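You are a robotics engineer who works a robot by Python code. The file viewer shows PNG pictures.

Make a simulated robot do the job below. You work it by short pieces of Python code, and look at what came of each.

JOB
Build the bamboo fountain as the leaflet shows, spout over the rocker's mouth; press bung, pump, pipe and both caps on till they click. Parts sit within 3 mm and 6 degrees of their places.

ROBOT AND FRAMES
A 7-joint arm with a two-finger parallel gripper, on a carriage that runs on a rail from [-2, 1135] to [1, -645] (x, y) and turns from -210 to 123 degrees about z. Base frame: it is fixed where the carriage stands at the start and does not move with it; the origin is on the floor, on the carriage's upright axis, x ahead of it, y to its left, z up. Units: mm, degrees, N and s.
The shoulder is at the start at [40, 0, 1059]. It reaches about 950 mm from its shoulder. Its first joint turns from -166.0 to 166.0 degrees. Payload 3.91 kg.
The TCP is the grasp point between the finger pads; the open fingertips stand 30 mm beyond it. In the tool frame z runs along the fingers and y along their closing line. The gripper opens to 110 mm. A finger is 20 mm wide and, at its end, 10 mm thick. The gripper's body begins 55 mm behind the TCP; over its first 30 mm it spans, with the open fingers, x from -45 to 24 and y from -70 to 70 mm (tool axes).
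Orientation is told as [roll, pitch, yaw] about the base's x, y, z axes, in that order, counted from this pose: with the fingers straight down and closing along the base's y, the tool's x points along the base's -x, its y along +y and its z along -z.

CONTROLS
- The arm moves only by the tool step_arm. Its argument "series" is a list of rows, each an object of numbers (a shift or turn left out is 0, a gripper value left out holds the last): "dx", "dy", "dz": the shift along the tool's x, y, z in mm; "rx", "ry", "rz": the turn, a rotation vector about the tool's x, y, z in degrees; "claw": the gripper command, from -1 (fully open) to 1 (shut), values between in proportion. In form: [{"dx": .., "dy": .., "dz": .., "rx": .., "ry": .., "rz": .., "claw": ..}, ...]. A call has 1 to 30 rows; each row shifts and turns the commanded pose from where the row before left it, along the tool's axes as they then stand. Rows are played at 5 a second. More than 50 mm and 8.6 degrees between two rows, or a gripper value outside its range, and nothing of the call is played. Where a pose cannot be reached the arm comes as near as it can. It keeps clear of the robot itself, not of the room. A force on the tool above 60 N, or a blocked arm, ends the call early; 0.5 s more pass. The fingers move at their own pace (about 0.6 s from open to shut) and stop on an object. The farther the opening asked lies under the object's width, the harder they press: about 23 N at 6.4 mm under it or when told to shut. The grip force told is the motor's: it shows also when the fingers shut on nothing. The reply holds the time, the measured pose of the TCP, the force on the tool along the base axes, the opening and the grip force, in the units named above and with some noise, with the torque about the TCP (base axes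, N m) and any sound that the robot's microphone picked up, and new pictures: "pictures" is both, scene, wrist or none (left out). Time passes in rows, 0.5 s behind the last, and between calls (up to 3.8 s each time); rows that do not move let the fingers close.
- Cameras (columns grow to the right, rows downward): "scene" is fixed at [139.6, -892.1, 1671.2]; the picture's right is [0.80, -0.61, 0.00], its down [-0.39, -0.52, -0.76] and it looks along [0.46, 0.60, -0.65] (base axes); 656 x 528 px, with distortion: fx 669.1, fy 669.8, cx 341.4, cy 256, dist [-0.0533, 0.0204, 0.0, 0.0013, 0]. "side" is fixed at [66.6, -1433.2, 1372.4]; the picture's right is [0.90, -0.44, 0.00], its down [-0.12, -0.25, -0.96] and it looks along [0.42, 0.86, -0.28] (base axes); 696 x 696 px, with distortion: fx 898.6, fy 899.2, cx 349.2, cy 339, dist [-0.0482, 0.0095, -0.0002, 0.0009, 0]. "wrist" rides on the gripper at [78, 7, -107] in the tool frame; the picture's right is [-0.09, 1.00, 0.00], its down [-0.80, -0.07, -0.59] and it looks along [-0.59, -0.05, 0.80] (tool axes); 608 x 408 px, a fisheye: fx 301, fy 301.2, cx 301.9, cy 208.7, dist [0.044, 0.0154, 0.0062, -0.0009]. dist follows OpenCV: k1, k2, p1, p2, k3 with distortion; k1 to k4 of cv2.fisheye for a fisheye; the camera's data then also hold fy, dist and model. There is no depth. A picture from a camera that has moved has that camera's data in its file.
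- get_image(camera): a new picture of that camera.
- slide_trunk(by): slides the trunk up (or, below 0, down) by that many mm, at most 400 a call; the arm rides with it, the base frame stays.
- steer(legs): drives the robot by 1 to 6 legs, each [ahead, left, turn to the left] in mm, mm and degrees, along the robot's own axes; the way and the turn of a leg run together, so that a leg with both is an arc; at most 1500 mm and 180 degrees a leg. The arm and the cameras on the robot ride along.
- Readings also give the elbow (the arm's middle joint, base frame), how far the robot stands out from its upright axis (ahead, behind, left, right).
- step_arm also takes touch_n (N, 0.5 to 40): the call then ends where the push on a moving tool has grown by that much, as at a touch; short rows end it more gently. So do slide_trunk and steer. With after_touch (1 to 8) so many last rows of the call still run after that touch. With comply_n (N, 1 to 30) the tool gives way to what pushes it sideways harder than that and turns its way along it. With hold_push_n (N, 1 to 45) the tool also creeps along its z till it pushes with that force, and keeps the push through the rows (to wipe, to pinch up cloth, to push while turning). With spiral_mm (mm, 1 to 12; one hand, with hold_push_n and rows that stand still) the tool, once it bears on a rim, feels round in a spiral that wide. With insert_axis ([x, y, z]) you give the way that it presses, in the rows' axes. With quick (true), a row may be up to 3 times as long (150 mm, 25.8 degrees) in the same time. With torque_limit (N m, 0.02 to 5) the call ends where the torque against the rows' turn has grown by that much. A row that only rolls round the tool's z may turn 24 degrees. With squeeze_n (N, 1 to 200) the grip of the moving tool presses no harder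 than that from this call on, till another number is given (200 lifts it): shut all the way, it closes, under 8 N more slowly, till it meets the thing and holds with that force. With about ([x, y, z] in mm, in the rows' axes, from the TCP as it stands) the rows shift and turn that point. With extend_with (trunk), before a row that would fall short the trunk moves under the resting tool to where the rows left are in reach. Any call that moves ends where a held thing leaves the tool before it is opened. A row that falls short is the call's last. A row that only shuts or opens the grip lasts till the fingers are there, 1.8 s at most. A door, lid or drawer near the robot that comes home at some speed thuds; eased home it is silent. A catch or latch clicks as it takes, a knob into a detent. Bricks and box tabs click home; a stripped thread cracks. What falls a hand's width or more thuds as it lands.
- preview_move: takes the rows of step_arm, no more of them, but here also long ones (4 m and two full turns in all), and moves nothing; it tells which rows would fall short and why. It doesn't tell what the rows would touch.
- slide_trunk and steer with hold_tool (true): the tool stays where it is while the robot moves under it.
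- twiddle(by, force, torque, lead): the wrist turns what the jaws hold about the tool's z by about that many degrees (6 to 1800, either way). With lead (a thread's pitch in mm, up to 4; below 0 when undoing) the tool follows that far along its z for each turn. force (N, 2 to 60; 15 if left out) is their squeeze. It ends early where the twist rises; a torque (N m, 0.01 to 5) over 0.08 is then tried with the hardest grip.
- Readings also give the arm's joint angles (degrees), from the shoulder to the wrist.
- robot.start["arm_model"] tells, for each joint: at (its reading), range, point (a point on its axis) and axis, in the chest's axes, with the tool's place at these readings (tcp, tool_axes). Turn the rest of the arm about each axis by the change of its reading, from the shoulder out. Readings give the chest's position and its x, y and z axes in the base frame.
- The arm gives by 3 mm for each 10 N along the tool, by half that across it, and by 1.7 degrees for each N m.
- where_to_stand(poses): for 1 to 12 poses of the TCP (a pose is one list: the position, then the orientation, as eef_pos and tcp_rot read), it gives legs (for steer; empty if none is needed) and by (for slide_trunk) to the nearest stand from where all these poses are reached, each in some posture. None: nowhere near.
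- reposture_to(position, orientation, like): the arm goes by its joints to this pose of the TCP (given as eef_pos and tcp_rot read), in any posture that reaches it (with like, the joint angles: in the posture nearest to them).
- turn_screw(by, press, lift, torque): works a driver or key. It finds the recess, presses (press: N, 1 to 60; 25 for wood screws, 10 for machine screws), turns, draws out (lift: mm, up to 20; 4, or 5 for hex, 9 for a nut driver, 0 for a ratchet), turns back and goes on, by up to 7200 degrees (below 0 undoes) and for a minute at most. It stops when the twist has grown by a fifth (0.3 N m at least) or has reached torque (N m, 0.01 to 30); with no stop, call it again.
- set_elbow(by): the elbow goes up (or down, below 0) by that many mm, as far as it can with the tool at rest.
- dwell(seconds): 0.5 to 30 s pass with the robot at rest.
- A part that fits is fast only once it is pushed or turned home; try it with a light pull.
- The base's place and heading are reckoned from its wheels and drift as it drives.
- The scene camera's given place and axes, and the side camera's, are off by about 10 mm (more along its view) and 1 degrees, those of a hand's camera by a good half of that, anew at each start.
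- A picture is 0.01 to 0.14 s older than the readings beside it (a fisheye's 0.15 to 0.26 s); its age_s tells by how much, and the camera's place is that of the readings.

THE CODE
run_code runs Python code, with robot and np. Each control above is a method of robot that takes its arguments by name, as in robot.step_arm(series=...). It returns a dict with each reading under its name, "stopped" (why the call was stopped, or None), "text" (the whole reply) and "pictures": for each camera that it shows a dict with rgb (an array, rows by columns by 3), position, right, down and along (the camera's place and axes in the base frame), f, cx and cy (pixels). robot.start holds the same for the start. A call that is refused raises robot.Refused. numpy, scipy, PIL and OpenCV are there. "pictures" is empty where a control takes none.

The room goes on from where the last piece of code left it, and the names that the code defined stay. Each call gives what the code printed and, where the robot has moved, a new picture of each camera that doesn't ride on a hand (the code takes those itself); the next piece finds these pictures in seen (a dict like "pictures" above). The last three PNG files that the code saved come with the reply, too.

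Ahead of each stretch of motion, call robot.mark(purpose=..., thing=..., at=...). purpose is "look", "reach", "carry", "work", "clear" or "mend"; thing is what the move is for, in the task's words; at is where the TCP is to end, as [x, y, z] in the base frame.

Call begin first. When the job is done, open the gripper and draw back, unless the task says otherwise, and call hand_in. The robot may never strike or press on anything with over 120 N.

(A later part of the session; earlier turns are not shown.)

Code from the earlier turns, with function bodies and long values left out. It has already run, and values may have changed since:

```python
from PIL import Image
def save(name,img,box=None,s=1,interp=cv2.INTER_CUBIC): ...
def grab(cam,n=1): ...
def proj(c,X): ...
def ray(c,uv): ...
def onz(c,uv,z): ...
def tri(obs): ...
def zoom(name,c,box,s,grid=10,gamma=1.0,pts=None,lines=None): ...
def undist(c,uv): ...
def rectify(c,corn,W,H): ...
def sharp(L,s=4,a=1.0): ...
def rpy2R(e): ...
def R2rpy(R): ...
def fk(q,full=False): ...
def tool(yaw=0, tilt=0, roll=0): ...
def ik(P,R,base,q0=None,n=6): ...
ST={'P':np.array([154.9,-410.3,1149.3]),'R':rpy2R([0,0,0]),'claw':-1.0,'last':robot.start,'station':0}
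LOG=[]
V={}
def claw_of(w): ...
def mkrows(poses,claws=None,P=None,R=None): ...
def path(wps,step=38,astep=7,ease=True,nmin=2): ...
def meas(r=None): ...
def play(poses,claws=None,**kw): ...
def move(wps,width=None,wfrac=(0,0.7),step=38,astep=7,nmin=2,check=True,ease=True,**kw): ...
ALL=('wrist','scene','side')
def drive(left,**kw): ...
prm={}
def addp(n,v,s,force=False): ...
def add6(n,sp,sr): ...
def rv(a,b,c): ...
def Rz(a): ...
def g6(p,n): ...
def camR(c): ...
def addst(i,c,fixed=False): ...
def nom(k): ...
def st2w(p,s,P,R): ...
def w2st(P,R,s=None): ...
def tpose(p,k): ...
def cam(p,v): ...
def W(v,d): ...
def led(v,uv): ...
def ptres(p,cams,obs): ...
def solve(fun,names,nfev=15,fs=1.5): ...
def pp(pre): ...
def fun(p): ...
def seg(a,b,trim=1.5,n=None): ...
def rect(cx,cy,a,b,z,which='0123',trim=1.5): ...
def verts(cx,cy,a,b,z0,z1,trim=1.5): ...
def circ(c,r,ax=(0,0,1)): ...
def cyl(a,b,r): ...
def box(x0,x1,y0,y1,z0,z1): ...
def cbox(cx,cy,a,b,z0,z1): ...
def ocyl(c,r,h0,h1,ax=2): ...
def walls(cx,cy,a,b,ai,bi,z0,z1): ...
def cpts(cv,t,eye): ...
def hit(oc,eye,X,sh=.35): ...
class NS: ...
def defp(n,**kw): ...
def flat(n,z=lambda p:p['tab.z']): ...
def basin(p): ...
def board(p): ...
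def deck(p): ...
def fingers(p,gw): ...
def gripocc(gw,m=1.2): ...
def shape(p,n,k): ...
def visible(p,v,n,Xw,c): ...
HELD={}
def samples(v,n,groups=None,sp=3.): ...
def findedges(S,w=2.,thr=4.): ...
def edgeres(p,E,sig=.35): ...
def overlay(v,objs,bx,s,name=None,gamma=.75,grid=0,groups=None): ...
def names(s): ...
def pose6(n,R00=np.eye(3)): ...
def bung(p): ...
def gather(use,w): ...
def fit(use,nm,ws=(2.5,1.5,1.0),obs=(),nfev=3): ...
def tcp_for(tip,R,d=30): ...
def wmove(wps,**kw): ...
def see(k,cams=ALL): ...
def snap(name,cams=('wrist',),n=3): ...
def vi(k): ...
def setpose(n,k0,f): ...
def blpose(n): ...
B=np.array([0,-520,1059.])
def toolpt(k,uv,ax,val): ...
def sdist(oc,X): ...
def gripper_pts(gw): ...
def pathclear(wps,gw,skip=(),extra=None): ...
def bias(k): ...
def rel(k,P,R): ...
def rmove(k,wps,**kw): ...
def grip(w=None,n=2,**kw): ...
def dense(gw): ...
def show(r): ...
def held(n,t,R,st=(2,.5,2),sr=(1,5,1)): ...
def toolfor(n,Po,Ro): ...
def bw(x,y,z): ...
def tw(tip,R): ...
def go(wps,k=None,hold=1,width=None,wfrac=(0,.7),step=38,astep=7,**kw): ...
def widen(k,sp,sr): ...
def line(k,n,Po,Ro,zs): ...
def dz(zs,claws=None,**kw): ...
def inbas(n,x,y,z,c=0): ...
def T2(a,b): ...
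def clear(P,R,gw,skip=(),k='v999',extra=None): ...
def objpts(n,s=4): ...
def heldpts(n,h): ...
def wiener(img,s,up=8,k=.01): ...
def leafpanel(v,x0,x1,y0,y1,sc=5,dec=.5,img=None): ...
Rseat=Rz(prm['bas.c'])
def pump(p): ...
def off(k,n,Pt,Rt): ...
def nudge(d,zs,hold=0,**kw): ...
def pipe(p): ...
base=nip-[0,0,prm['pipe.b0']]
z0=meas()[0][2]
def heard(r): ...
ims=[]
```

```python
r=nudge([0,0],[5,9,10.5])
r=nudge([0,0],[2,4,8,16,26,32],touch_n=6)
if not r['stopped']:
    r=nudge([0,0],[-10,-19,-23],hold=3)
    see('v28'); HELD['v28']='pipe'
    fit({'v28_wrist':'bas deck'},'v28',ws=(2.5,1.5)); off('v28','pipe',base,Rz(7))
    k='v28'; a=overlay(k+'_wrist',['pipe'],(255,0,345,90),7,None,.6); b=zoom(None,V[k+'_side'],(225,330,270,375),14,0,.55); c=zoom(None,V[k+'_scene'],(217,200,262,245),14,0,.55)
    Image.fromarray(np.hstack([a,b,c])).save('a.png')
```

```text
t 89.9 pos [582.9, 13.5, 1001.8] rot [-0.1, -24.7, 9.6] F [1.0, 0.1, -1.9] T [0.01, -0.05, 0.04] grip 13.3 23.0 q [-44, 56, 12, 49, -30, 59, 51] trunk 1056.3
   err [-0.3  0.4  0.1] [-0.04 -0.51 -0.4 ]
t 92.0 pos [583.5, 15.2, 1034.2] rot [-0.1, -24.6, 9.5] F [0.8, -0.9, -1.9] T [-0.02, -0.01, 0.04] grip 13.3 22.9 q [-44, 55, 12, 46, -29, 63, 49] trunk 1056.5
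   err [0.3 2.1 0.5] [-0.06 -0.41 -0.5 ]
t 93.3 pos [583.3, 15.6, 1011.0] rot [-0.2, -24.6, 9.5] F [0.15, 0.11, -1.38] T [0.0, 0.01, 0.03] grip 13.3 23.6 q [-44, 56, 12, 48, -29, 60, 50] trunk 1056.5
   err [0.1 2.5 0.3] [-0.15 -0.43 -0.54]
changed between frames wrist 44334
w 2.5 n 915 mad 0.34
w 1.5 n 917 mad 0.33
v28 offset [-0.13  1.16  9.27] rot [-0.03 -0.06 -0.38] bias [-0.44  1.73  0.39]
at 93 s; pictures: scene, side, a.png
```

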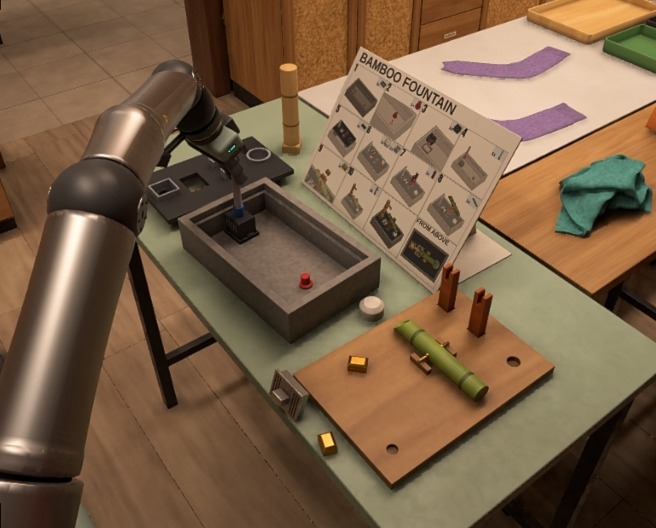

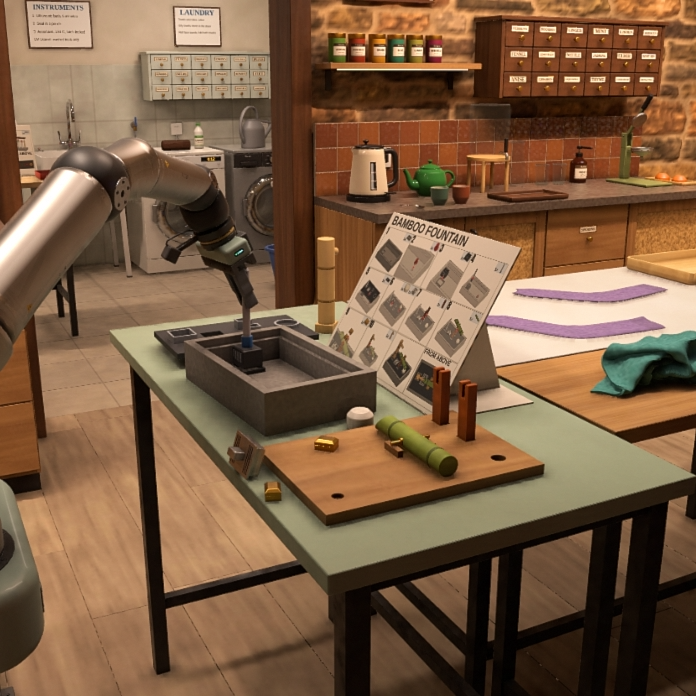

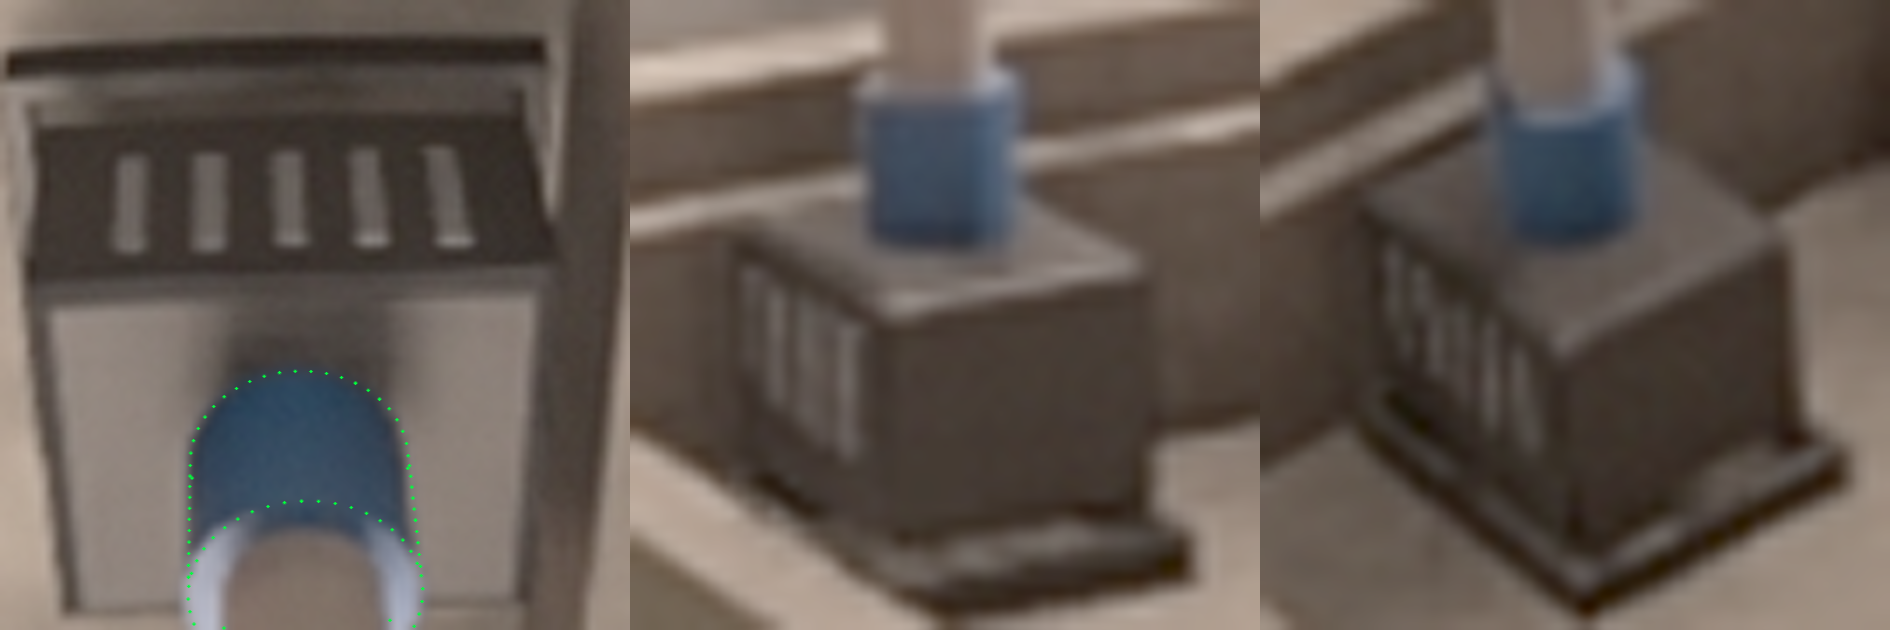

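```python
r=nudge([0,-0.9],[-1,-2.5,-4.5,-7,-9,-10.5,-12,-13],touch_n=9); print('height',meas()[0][2]-z0)
for i in range(4):
    if heard(r) or r['contact_force'][2]>13: break
    r=nudge([0,0],[-.8,-1.6]); print('height',meas()[0][2]-z0)
```

```text
t 95.1 pos [582.8, 13.2, 1002.9] rot [0.1, -24.6, 9.5] F [-0.8, 0.7, 5.5] T [0.0, -0.01, 0.0] grip 13.3 23.2 q [-44, 56, 12, 50, -29, 58, 51] trunk 1056.6
   err [-0.4  1.   5.2] [ 0.12 -0.38 -0.42]
height 2.7999999999999545
t 95.6 pos [582.6, 13.2, 1002.9] rot [0.0, -24.7, 9.6] F [-0.4, -0.5, 5.9] T [0.0, -0.09, 0.02] grip 13.3 23.0 q [-44, 56, 11, 50, -29, 58, 51] trunk 1056.6
   err [-0.6  1.   6.8] [ 0.05 -0.5  -0.36]
height 2.7999999999999545
t 96.3 pos [582.9, 13.3, 1002.9] rot [0.0, -24.7, 9.6] F [-2.1, -0.6, 10.1] T [-0.05, 0.03, 0.01] grip 13.3 23.0 q [-44, 56, 11, 49, -29, 58, 51] trunk 1056.6
   err [-0.3  1.1  8.4] [ 0.05 -0.5  -0.36]
height 2.7999999999999545
t 97.0 pos [582.5, 13.2, 1002.8] rot [0.0, -24.9, 9.7] F [-2.7, -0.1, 13.3] T [-0.11, 0.04, 0.0] grip 13.3 23.2 q [-44, 56, 11, 50, -29, 58, 51] trunk 1056.6
   err [-0.7  1.   9.9] [ 0.08 -0.69 -0.26]
height 2.699999999999932
at 97 s; pictures: scene, side
```

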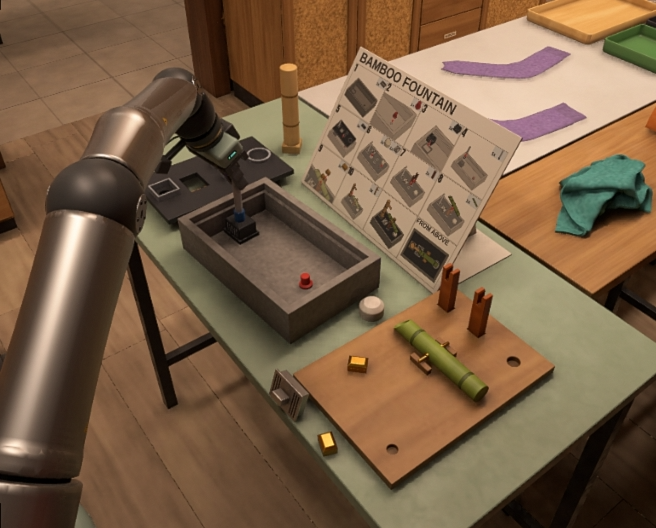

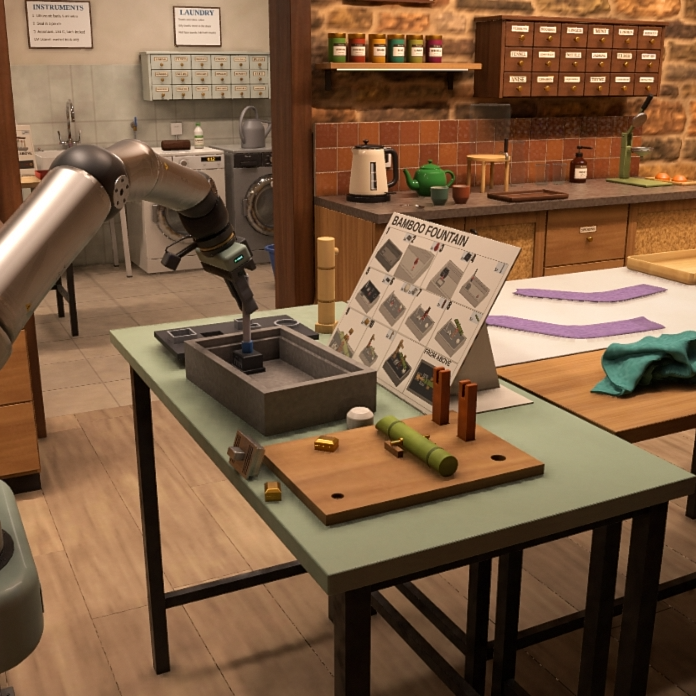

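```python
prm['ps.z']=15.3
setpose('pipe',29,inbas('pipe',0,110,lambda p:15.3+32.5-p['pipe.b0']))
top=bw(0,110,15.3+32.5); Ra=tool(5.1,40); tipA=top+Rseat@np.array([7.7,0,6.4]); Pa=tcp_for(tipA,Ra)
print(top,Pa,clear(Pa+[0,0,5],Ra,24),ik(Pa,Ra,B))
P0,R0c=ST['P'].copy()+[0,0,9.5],ST['R']
wps=[(np.array([567,12.3,990.]),tool(7.5,33)),(Pa+[-2,0,32],tool(5.5,40)),(Pa+[0,0,7],Ra)]
sv=ST['P'].copy(); ST['P']=P0; print(pathclear(wps,24)); ST['P']=sv
```

```text
[587.25  14.42 897.29] [575.72  13.39 926.67] {'bas': 6.2, 'pump': 5.6, 'pipe': 2.9} (np.float64(0.0), array([-68.,  59., -30.,  66., -10.,  32.,  60.]))
{'pipe': 2.9, 'bas': 6.2, 'pump': 7.6}
at 97 s; pictures: none, as the robot has not moved
```

```python
robot.mark(purpose='mend',thing='pump',at=list(Pa))
Pc=ST['P'].copy()
r=play([(Pc+[0,0,5],R0c),(P0,R0c),(P0,R0c),(P0,R0c)],[None,None,claw_of(19),claw_of(25)])
r=go(wps,hold=3,step=22)
see('v29')
fit({'v29_wrist':'bas deck'},'v29',ws=(2.5,1.5)); print(bias('v29')[0],clear(*tpose(prm,'v29'),25))
a=overlay('v29_wrist',['pipe','pump','bas','fin'],(200,60,410,280),4,None,.6); b=overlay('v29_side',['pipe','pump'],(205,290,285,378),10,None,.55)
Image.fromarray(np.hstack([a,b])).save('a.png')
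```

```text
t 98.3 pos [582.5, 13.2, 1003.1] rot [-0.2, -24.1, 9.7] F [-0.18, 0.13, 0.3] T [0.03, 0.03, 0.03] grip 25.3 0.0 q [-44, 56, 12, 49, -29, 59, 50] trunk 1056.5
   err [-0.7  1.   0.7] [-0.24  0.07 -0.34]
t 100.2 pos [575.2, 13.2, 933.4] rot [0.0, -40.0, 5.2] F [0.02, -0.1, 0.07] T [0.02, 0.04, 0.0] grip 25.3 0.1 q [-55, 55, -5, 67, -43, 38, 78] trunk 1056.5
   err [-0.5 -0.2 -0.3] [ 0.  -0.   0.1]
w 2.5 n 681 mad 0.47
w 1.5 n 667 mad 0.46
[-0.81 -0.01 -0.43] {'bas': 5.7, 'pump': 7.2, 'pipe': 3.4}
at 100 s; pictures: scene, side, a.png
```

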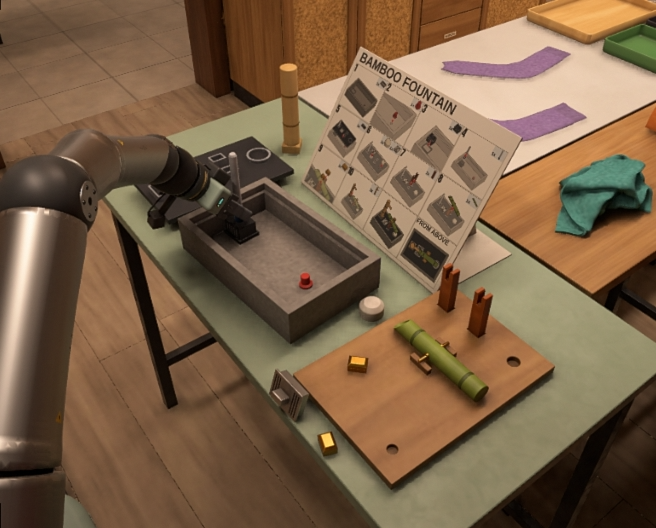

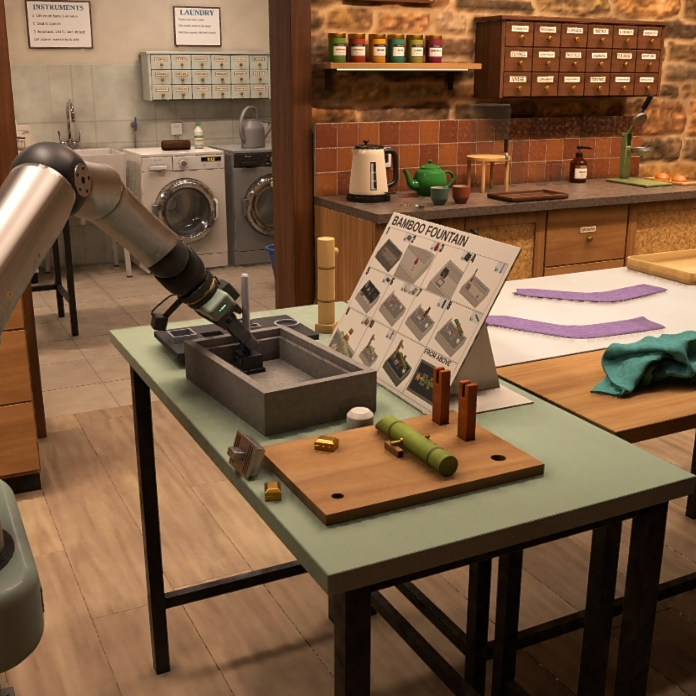

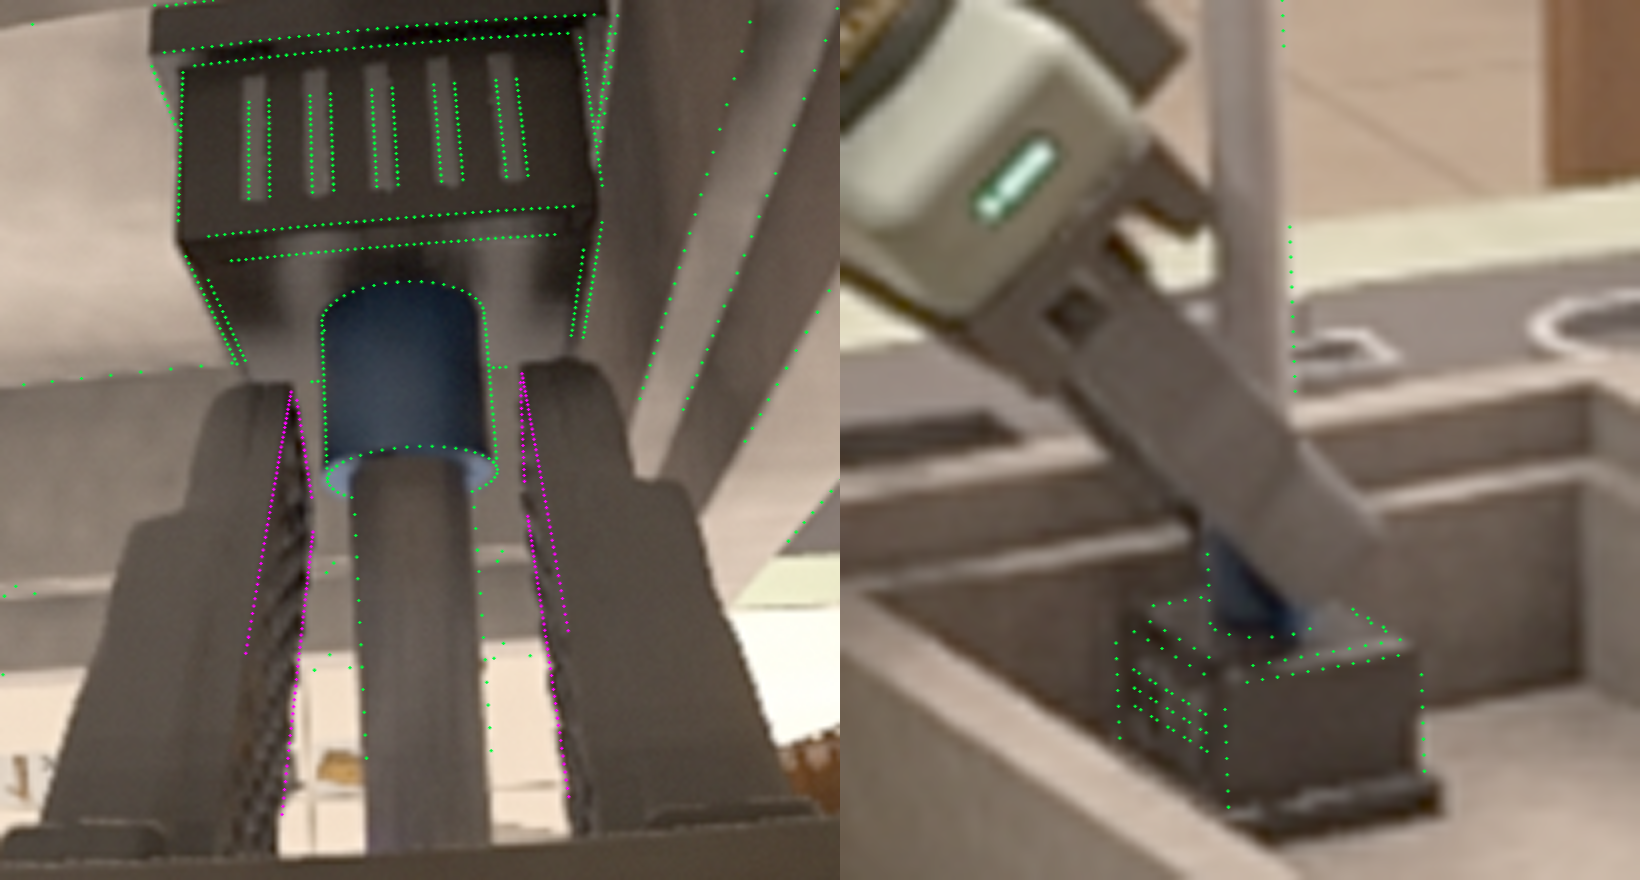

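```python
z0=meas()[0][2]
r=nudge([0.6,0],[-3,-6,-8,-10,-11.5,-13,-14],touch_n=13); print('sank',z0-meas()[0][2])
for i in range(3):
    if heard(r) or r['contact_force'][2]>16: break
    r=nudge([0,0],[-1,-2]); print('sank',z0-meas()[0][2])
```

```text
t 102.5 pos [577.7, 14.5, 927.6] rot [-0.1, -40.2, 5.3] F [-1.1, -0.7, 2.3] T [-0.01, -0.02, -0.01] grip 25.2 0.1 q [-55, 56, -5, 66, -43, 37, 78] trunk 1056.4
   >> heard: snap
   >> stopped in row 7: the force on the tool changed by as much as was asked; the commanded pose now lies on the row's line, as far along as the tool got
sank 5.7999999999999545
at 103 s; pictures: scene, side
```

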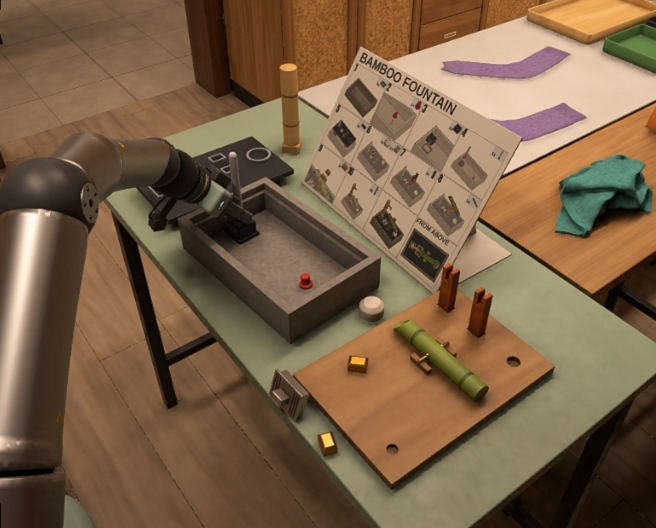

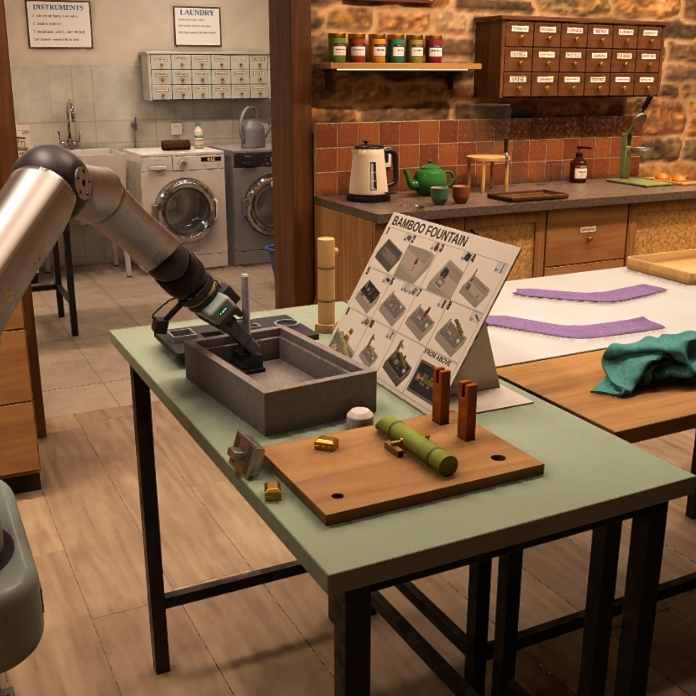

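```python
r=nudge([0,0],[1.5,2.5],hold=2)
see('v30',('wrist',)); fit({'v30_wrist':'pipe pump'},'v30',ws=(2.5,1.5))
P,R=tpose(prm,'v30'); e=R.T@(top+[0,0,12]-P); print('collar in tool',e)
Pn=ST['P']+ST['R']@np.array([0,e[1],0])
robot.mark(purpose='work',thing='pipe and pump',at=list(Pn))
r=play([(Pn,ST['R'])]*2,[None,1],squeeze_n=6)
z0=meas()[0][2]
r=nudge([0,0],[1.5,3],hold=2); print('rose',meas()[0][2]-z0)
```

```text
t 103.4 pos [576.5, 13.7, 928.8] rot [-0.1, -40.1, 5.2] F [-0.26, -0.13, 0.25] T [0.02, 0.01, 0.01] grip 25.3 0.0 q [-55, 55, -5, 66, -43, 38, 78] trunk 1056.5
   err [-1.2 -0.8 -1.3] [-0.01  0.1  -0.1 ]
w 2.5 n 214 mad 0.58
w 1.5 n 212 mad 0.38
collar in tool [ 2.55 -0.36 21.82]
t 104.3 pos [576.5, 13.4, 928.8] rot [-0.1, -40.0, 4.8] F [0.2, -1.2, 0.2] T [0.01, 0.01, 0.08] grip 19.4 5.8 q [-55, 56, -5, 66, -43, 38, 78] trunk 1056.5
   err [-1.2 -0.7 -1.3] [-0.02  0.2  -0.5 ]
t 105.4 pos [576.4, 14.4, 932.6] rot [-0.1, -39.9, 4.9] F [-0.21, -0.13, -2.84] T [-0.04, -0.01, 0.01] grip 19.4 6.1 q [-55, 55, -5, 66, -42, 38, 78] trunk 1056.6
   >> heard: pop
   err [-1.3  0.3 -0.5] [-0.03  0.3  -0.4 ]
rose 3.800000000000068
at 105 s; pictures: scene, side
```

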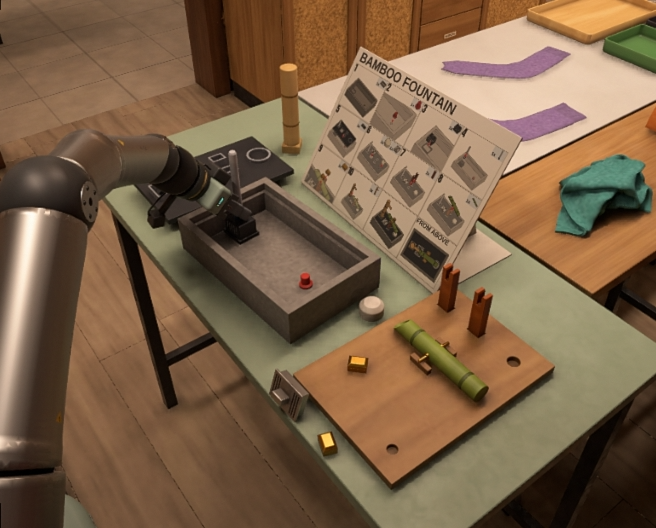

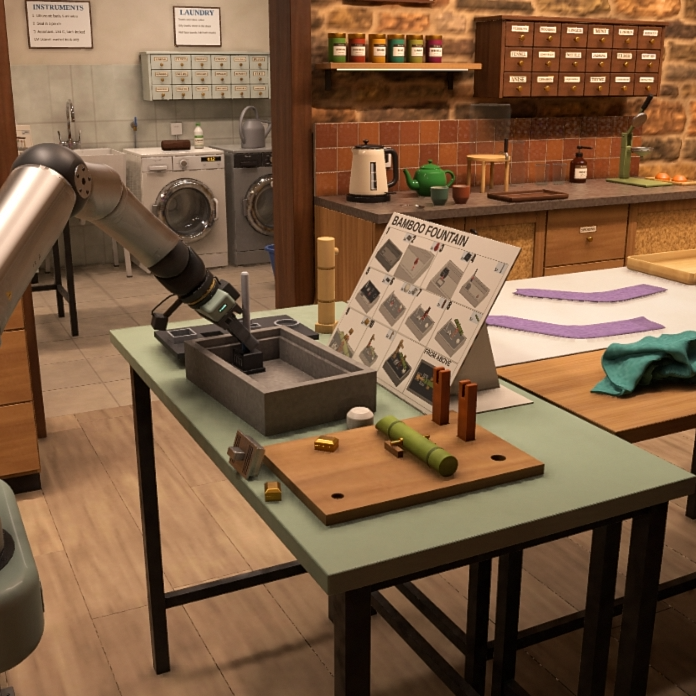

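```python
r=robot.dwell(seconds=0.6); ST['last']=r; show(r)
see('v31')
ims=[]
for k in('v30','v31'):
    ims.append(zoom(None,V[k+'_wrist'],(225,50,375,200),6,0,.55))
Image.fromarray(np.hstack(ims)).save('a.png')
ims=[]
for k in('v29','v31'):
    ims.append(zoom(None,V[k+'_side'],(215,265,275,380),8,0,.55))
for k in('v29','v31'):
    ims.append(zoom(None,V[k+'_scene'],(210,135,270,250),8,0,.55))
Image.fromarray(np.hstack(ims)).save('b.png')
```

```text
t 106.0 pos [576.5, 13.5, 931.9] rot [-0.2, -39.9, 4.9] F [0.36, 0.09, -1.37] T [0.01, 0.0, 0.02] grip 19.4 6.0 q [-55, 55, -5, 66, -42, 38, 78] trunk 1056.5
at 106 s; pictures: scene, side, a.png, b.png
```

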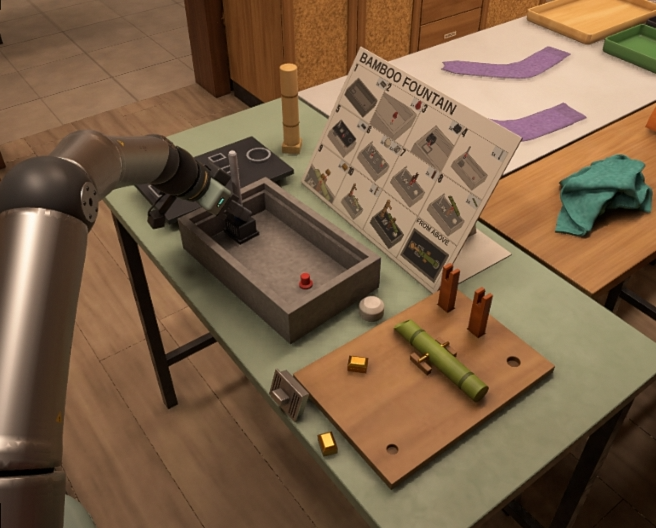

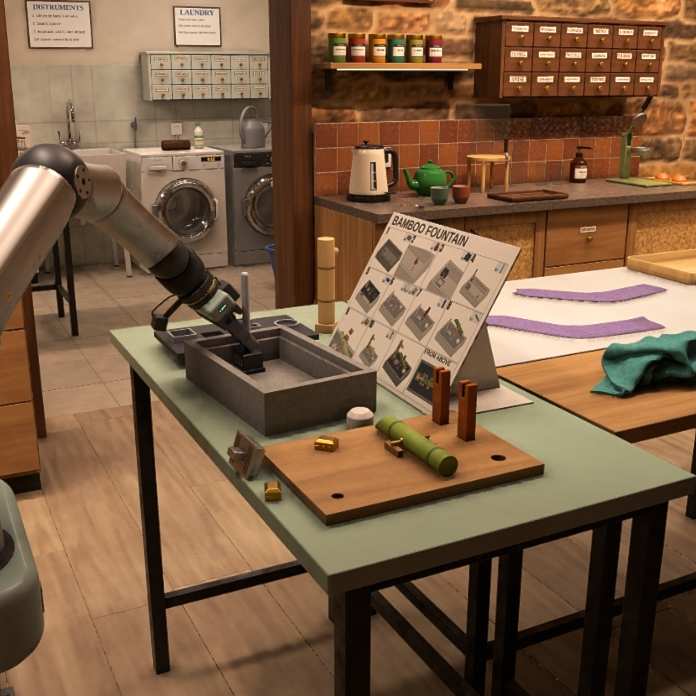

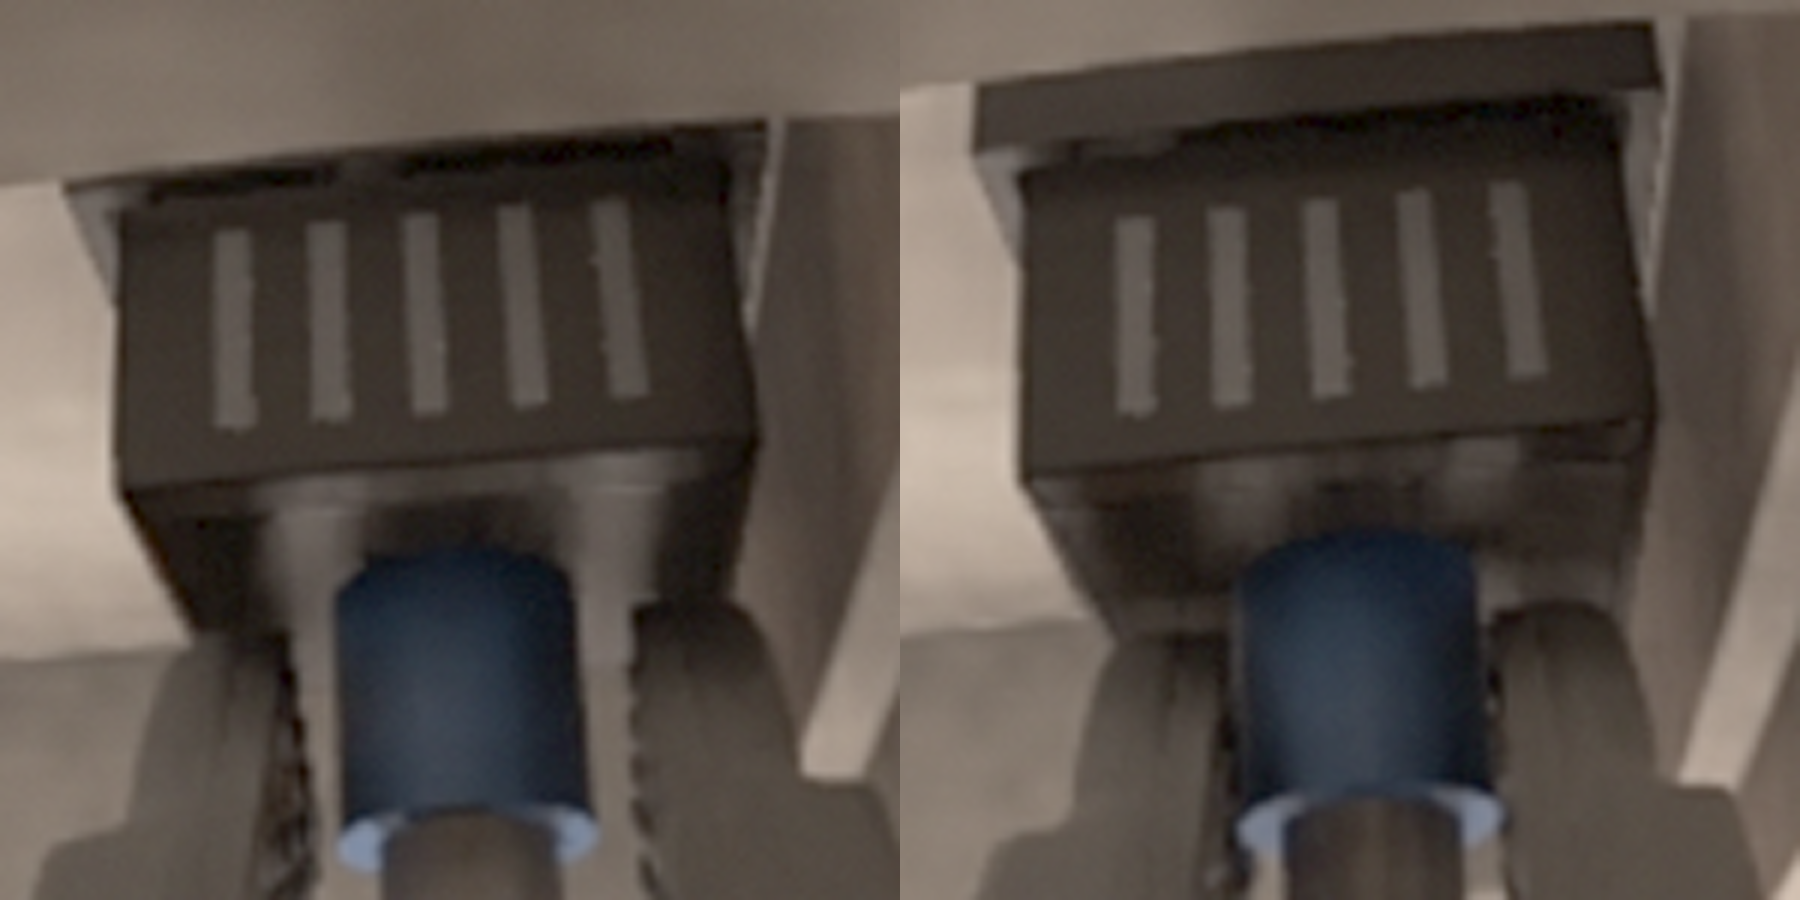

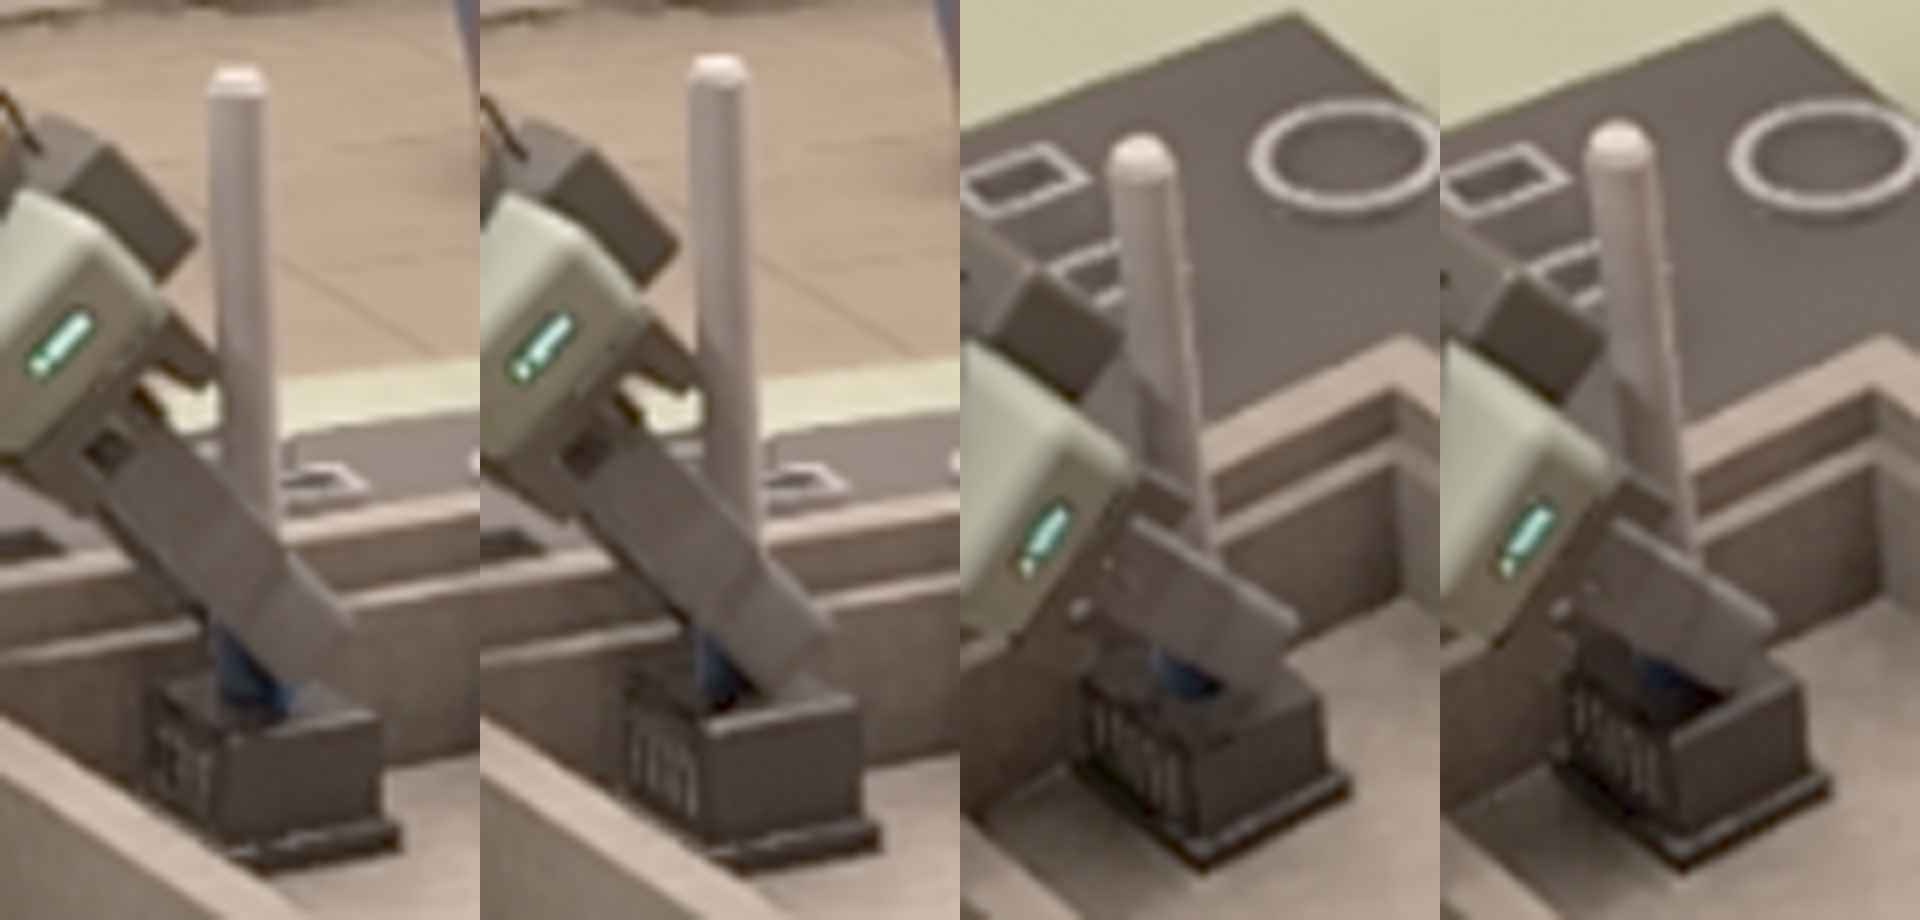

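```python
robot.mark(purpose='mend',thing='pump',at=list(Pa))
def snapfit(k,use,cams=ALL,ws=(2.5,1.5)):
    see(k,cams); fit({k+'_wrist':use},k,ws=ws)
fit({'v31_wrist':'bas:top,in,ledge,floor,fo,fo0'},'v31',ws=(2.5,1.5))
P,R=tpose(prm,'v31'); Pp0=bw(0,110,15.3+2.3)
setpose('pump',31,held('hp3',R.T@(Pp0-P),R.T@Rseat,st=(1,1,1),sr=(.5,.5,.5))); setpose('pipe',31,None)
P0=ST['P'].copy(); Rc=ST['R']
r=play([(P0+[0,0,z],Rc) for z in(0,5,15,27,27,17,9,6.5,6.5,6.5,6.5)],[1]+[None]*10,squeeze_n=200)
see('v32'); fit({'v32_wrist':'bas:top,in,ledge,floor,fo,fo0'},'v32',ws=(2.5,1.5))
d0=off('v31','pump',bw(0,110,15.3),Rseat); d=off('v32','pump',bw(0,110,15.3),Rseat)
overlay('v32_wrist',['bas','pump'],(225,20,375,170),6,'a.png',.55)
```

```text
w 2.5 n 355 mad 0.29
w 1.5 n 354 mad 0.28
t 108.2 pos [575.0, 14.1, 939.0] rot [-0.2, -39.9, 4.9] F [-0.14, 0.01, -1.29] T [-0.01, 0.03, -0.02] grip 18.4 22.3 q [-55, 55, -5, 66, -42, 39, 77] trunk 1056.5
   err [-2.7 -0.  -0.6] [-0.1   0.29 -0.46]
w 2.5 n 326 mad 0.32
w 1.5 n 327 mad 0.31
v31 offset [0.  0.  2.3] rot [ 0. -0. -0.] bias [-2.36 -0.55 -1.02]
v32 offset [-0.41  0.41  8.73] rot [ 0.01 -0.01 -0.03] bias [-2.8  -0.18 -1.09]
at 108 s; pictures: scene, side, a.png
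```

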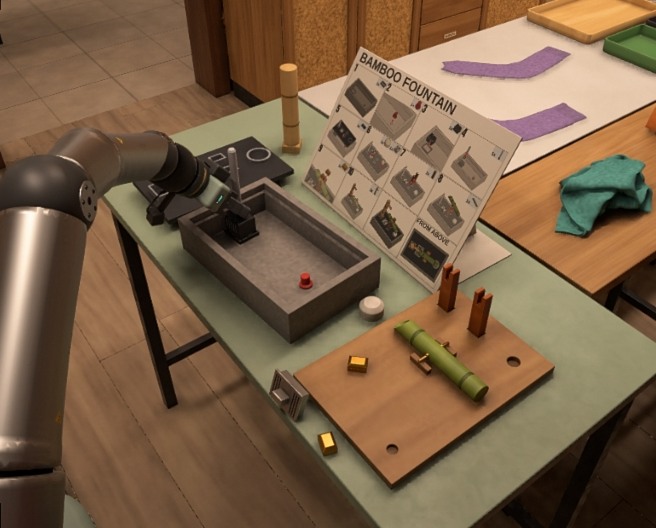

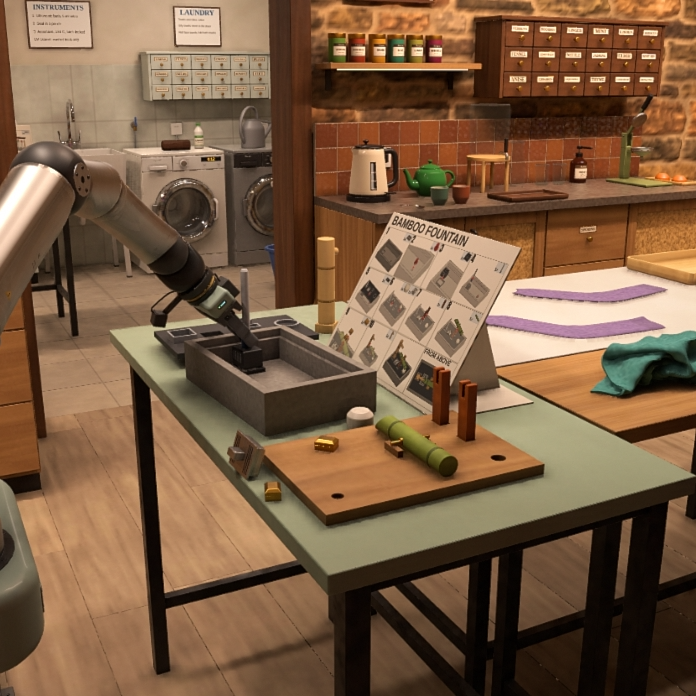

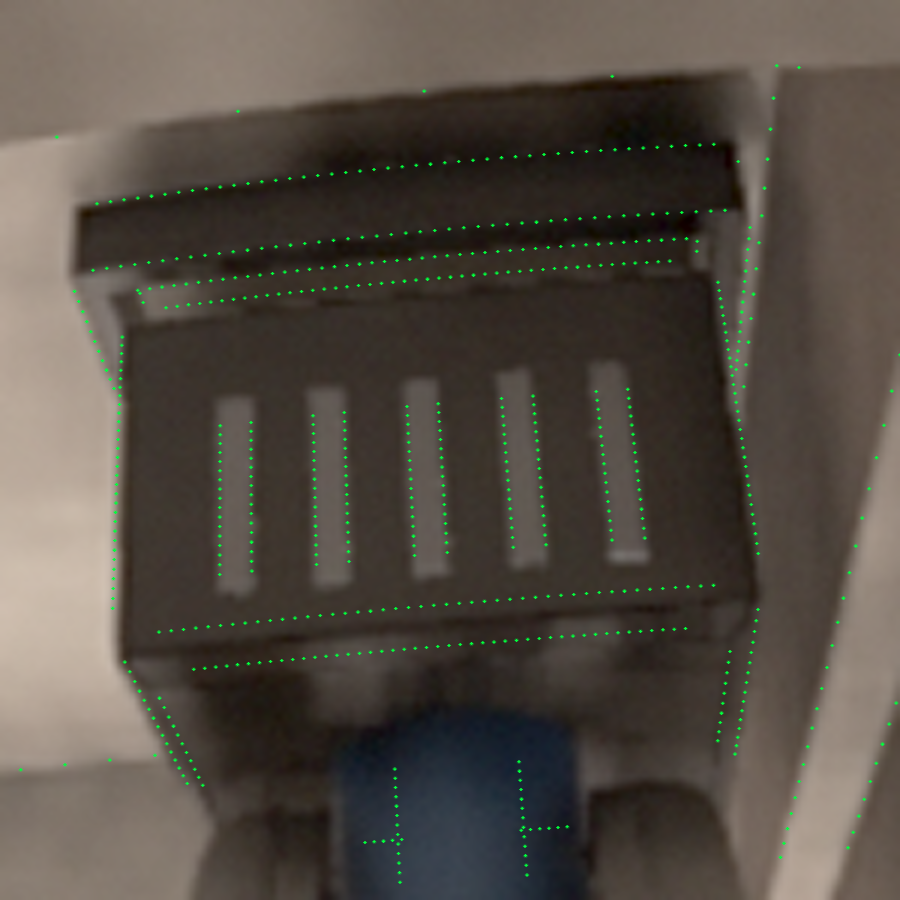

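```python
z0=meas()[0][2]
r=nudge([0.4,-0.3],[-1.5,-3.5,-6,-8.5,-10],hold=1,touch_n=6); print('sank',z0-meas()[0][2])
assert z0-meas()[0][2]>7.5
r=play([(ST['P'],ST['R'])]*2,[claw_of(25)]*2)
z1=meas()[0][2]
r=nudge([0.5,0],[-2,-4,-5.5,-7,-8],touch_n=14); print('sank',z1-meas()[0][2])
for i in range(3):
    if heard(r) or r['contact_force'][2]>16: break
    r=nudge([0,0],[-1,-2]); print('sank',z1-meas()[0][2])
```

```text
t 109.6 pos [576.2, 12.6, 929.4] rot [-0.2, -39.9, 4.7] F [-1.4, 0.0, 3.1] T [-0.01, -0.01, 0.03] grip 18.4 22.8 q [-55, 56, -5, 66, -42, 38, 78] trunk 1056.6
   err [-1.9 -1.2 -0.2] [-0.1   0.29 -0.66]
sank 9.600000000000023
t 110.8 pos [576.1, 12.6, 929.7] rot [-0.2, -39.9, 4.7] F [0.32, -0.12, 0.48] T [0.0, -0.01, 0.02] grip 24.7 0.0 q [-55, 55, -5, 66, -42, 38, 78] trunk 1056.5
   err [-2.  -1.2  0.1] [-0.1   0.29 -0.66]
t 112.0 pos [576.2, 12.8, 927.2] rot [0.1, -40.4, 4.7] F [-1.5, -0.5, 11.4] T [-0.02, -0.08, -0.02] grip 24.8 0.0 q [-56, 56, -6, 66, -43, 37, 78] trunk 1056.7
   >> heard: snap
   err [-2.4 -1.   5.6] [ 0.17 -0.19 -0.47]
sank 2.5
at 112 s; pictures: scene, side
```

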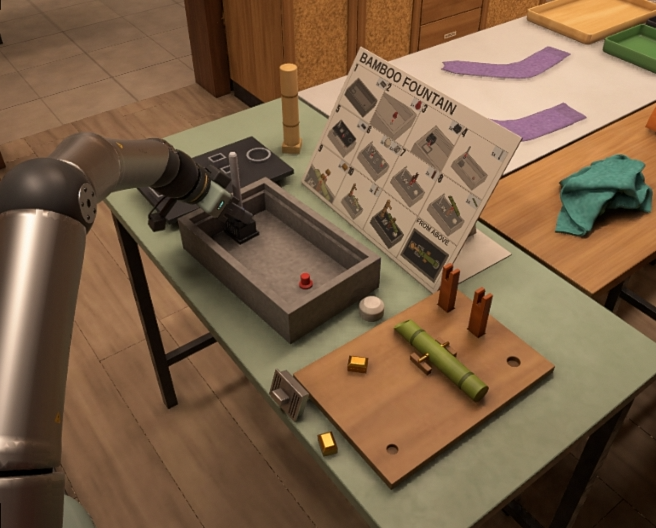

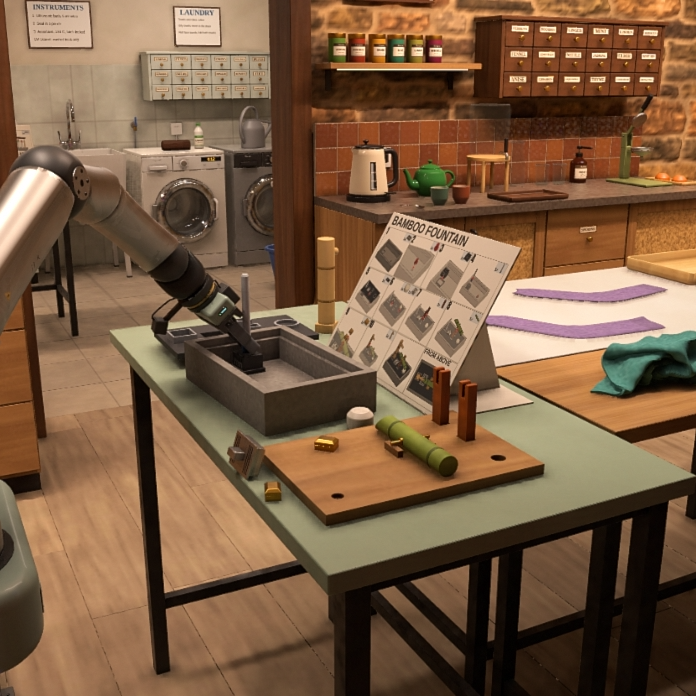

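```python
r=nudge([0,0],[4,7,8.5],hold=2)
see('v33',('wrist',)); fit({'v33_wrist':'bas:top,in,ledge,floor,fo,fo0'},'v33',ws=(2.5,1.5))
setpose('pump',33,inbas('pump',0,110,15.3)); setpose('pipe',33,inbas('pipe',0,110,lambda p:15.3+32.5-p['pipe.b0']))
fit({'v33_wrist':'pipe pump'},'v33',ws=(2.5,1.5))
P,R=tpose(prm,'v33'); e=R.T@(top+[0,0,12]-P); print('collar in tool',e)
Pn=ST['P']+ST['R']@np.array([0,e[1] if abs(e[1])>.4 else 0,0])
robot.mark(purpose='work',thing='pipe and pump',at=list(Pn))
r=play([(Pn,ST['R'])]*2,[None,1],squeeze_n=5)
z0=meas()[0][2]
r=nudge([0,0],[0.7,1.3],hold=3); print('rose',meas()[0][2]-z0,r['contact_force'])
```

```text
t 113.1 pos [577.6, 12.5, 929.1] rot [0.0, -39.9, 4.7] F [0.45, 0.04, -0.13] T [-0.01, -0.02, 0.02] grip 24.4 0.0 q [-55, 56, -5, 66, -42, 38, 78] trunk 1056.5
   err [-1.  -1.3 -1. ] [ 0.05  0.31 -0.54]
w 2.5 n 296 mad 0.39
w 1.5 n 315 mad 0.4
w 2.5 n 210 mad 0.36
w 1.5 n 209 mad 0.37
collar in tool [ 3.43  0.71 21.32]
t 114.2 pos [577.1, 14.3, 929.3] rot [0.0, -39.9, 4.7] F [0.1, 1.0, -0.5] T [-0.03, 0.01, -0.01] grip 19.1 5.6 q [-55, 56, -5, 66, -42, 38, 78] trunk 1056.5
   err [-1.5 -0.3 -0.8] [ 0.05  0.31 -0.54]
t 115.3 pos [577.1, 14.4, 929.3] rot [0.0, -39.9, 4.7] F [-0.19, 0.21, -2.41] T [-0.01, -0.02, 0.01] grip 19.1 5.5 q [-55, 56, -5, 66, -42, 38, 78] trunk 1056.5
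   err [-1.5 -0.2 -2.1] [ 0.05  0.31 -0.54]
rose 0.0 [0.1, 0.5, -2.3]
at 115 s; pictures: scene, side
```

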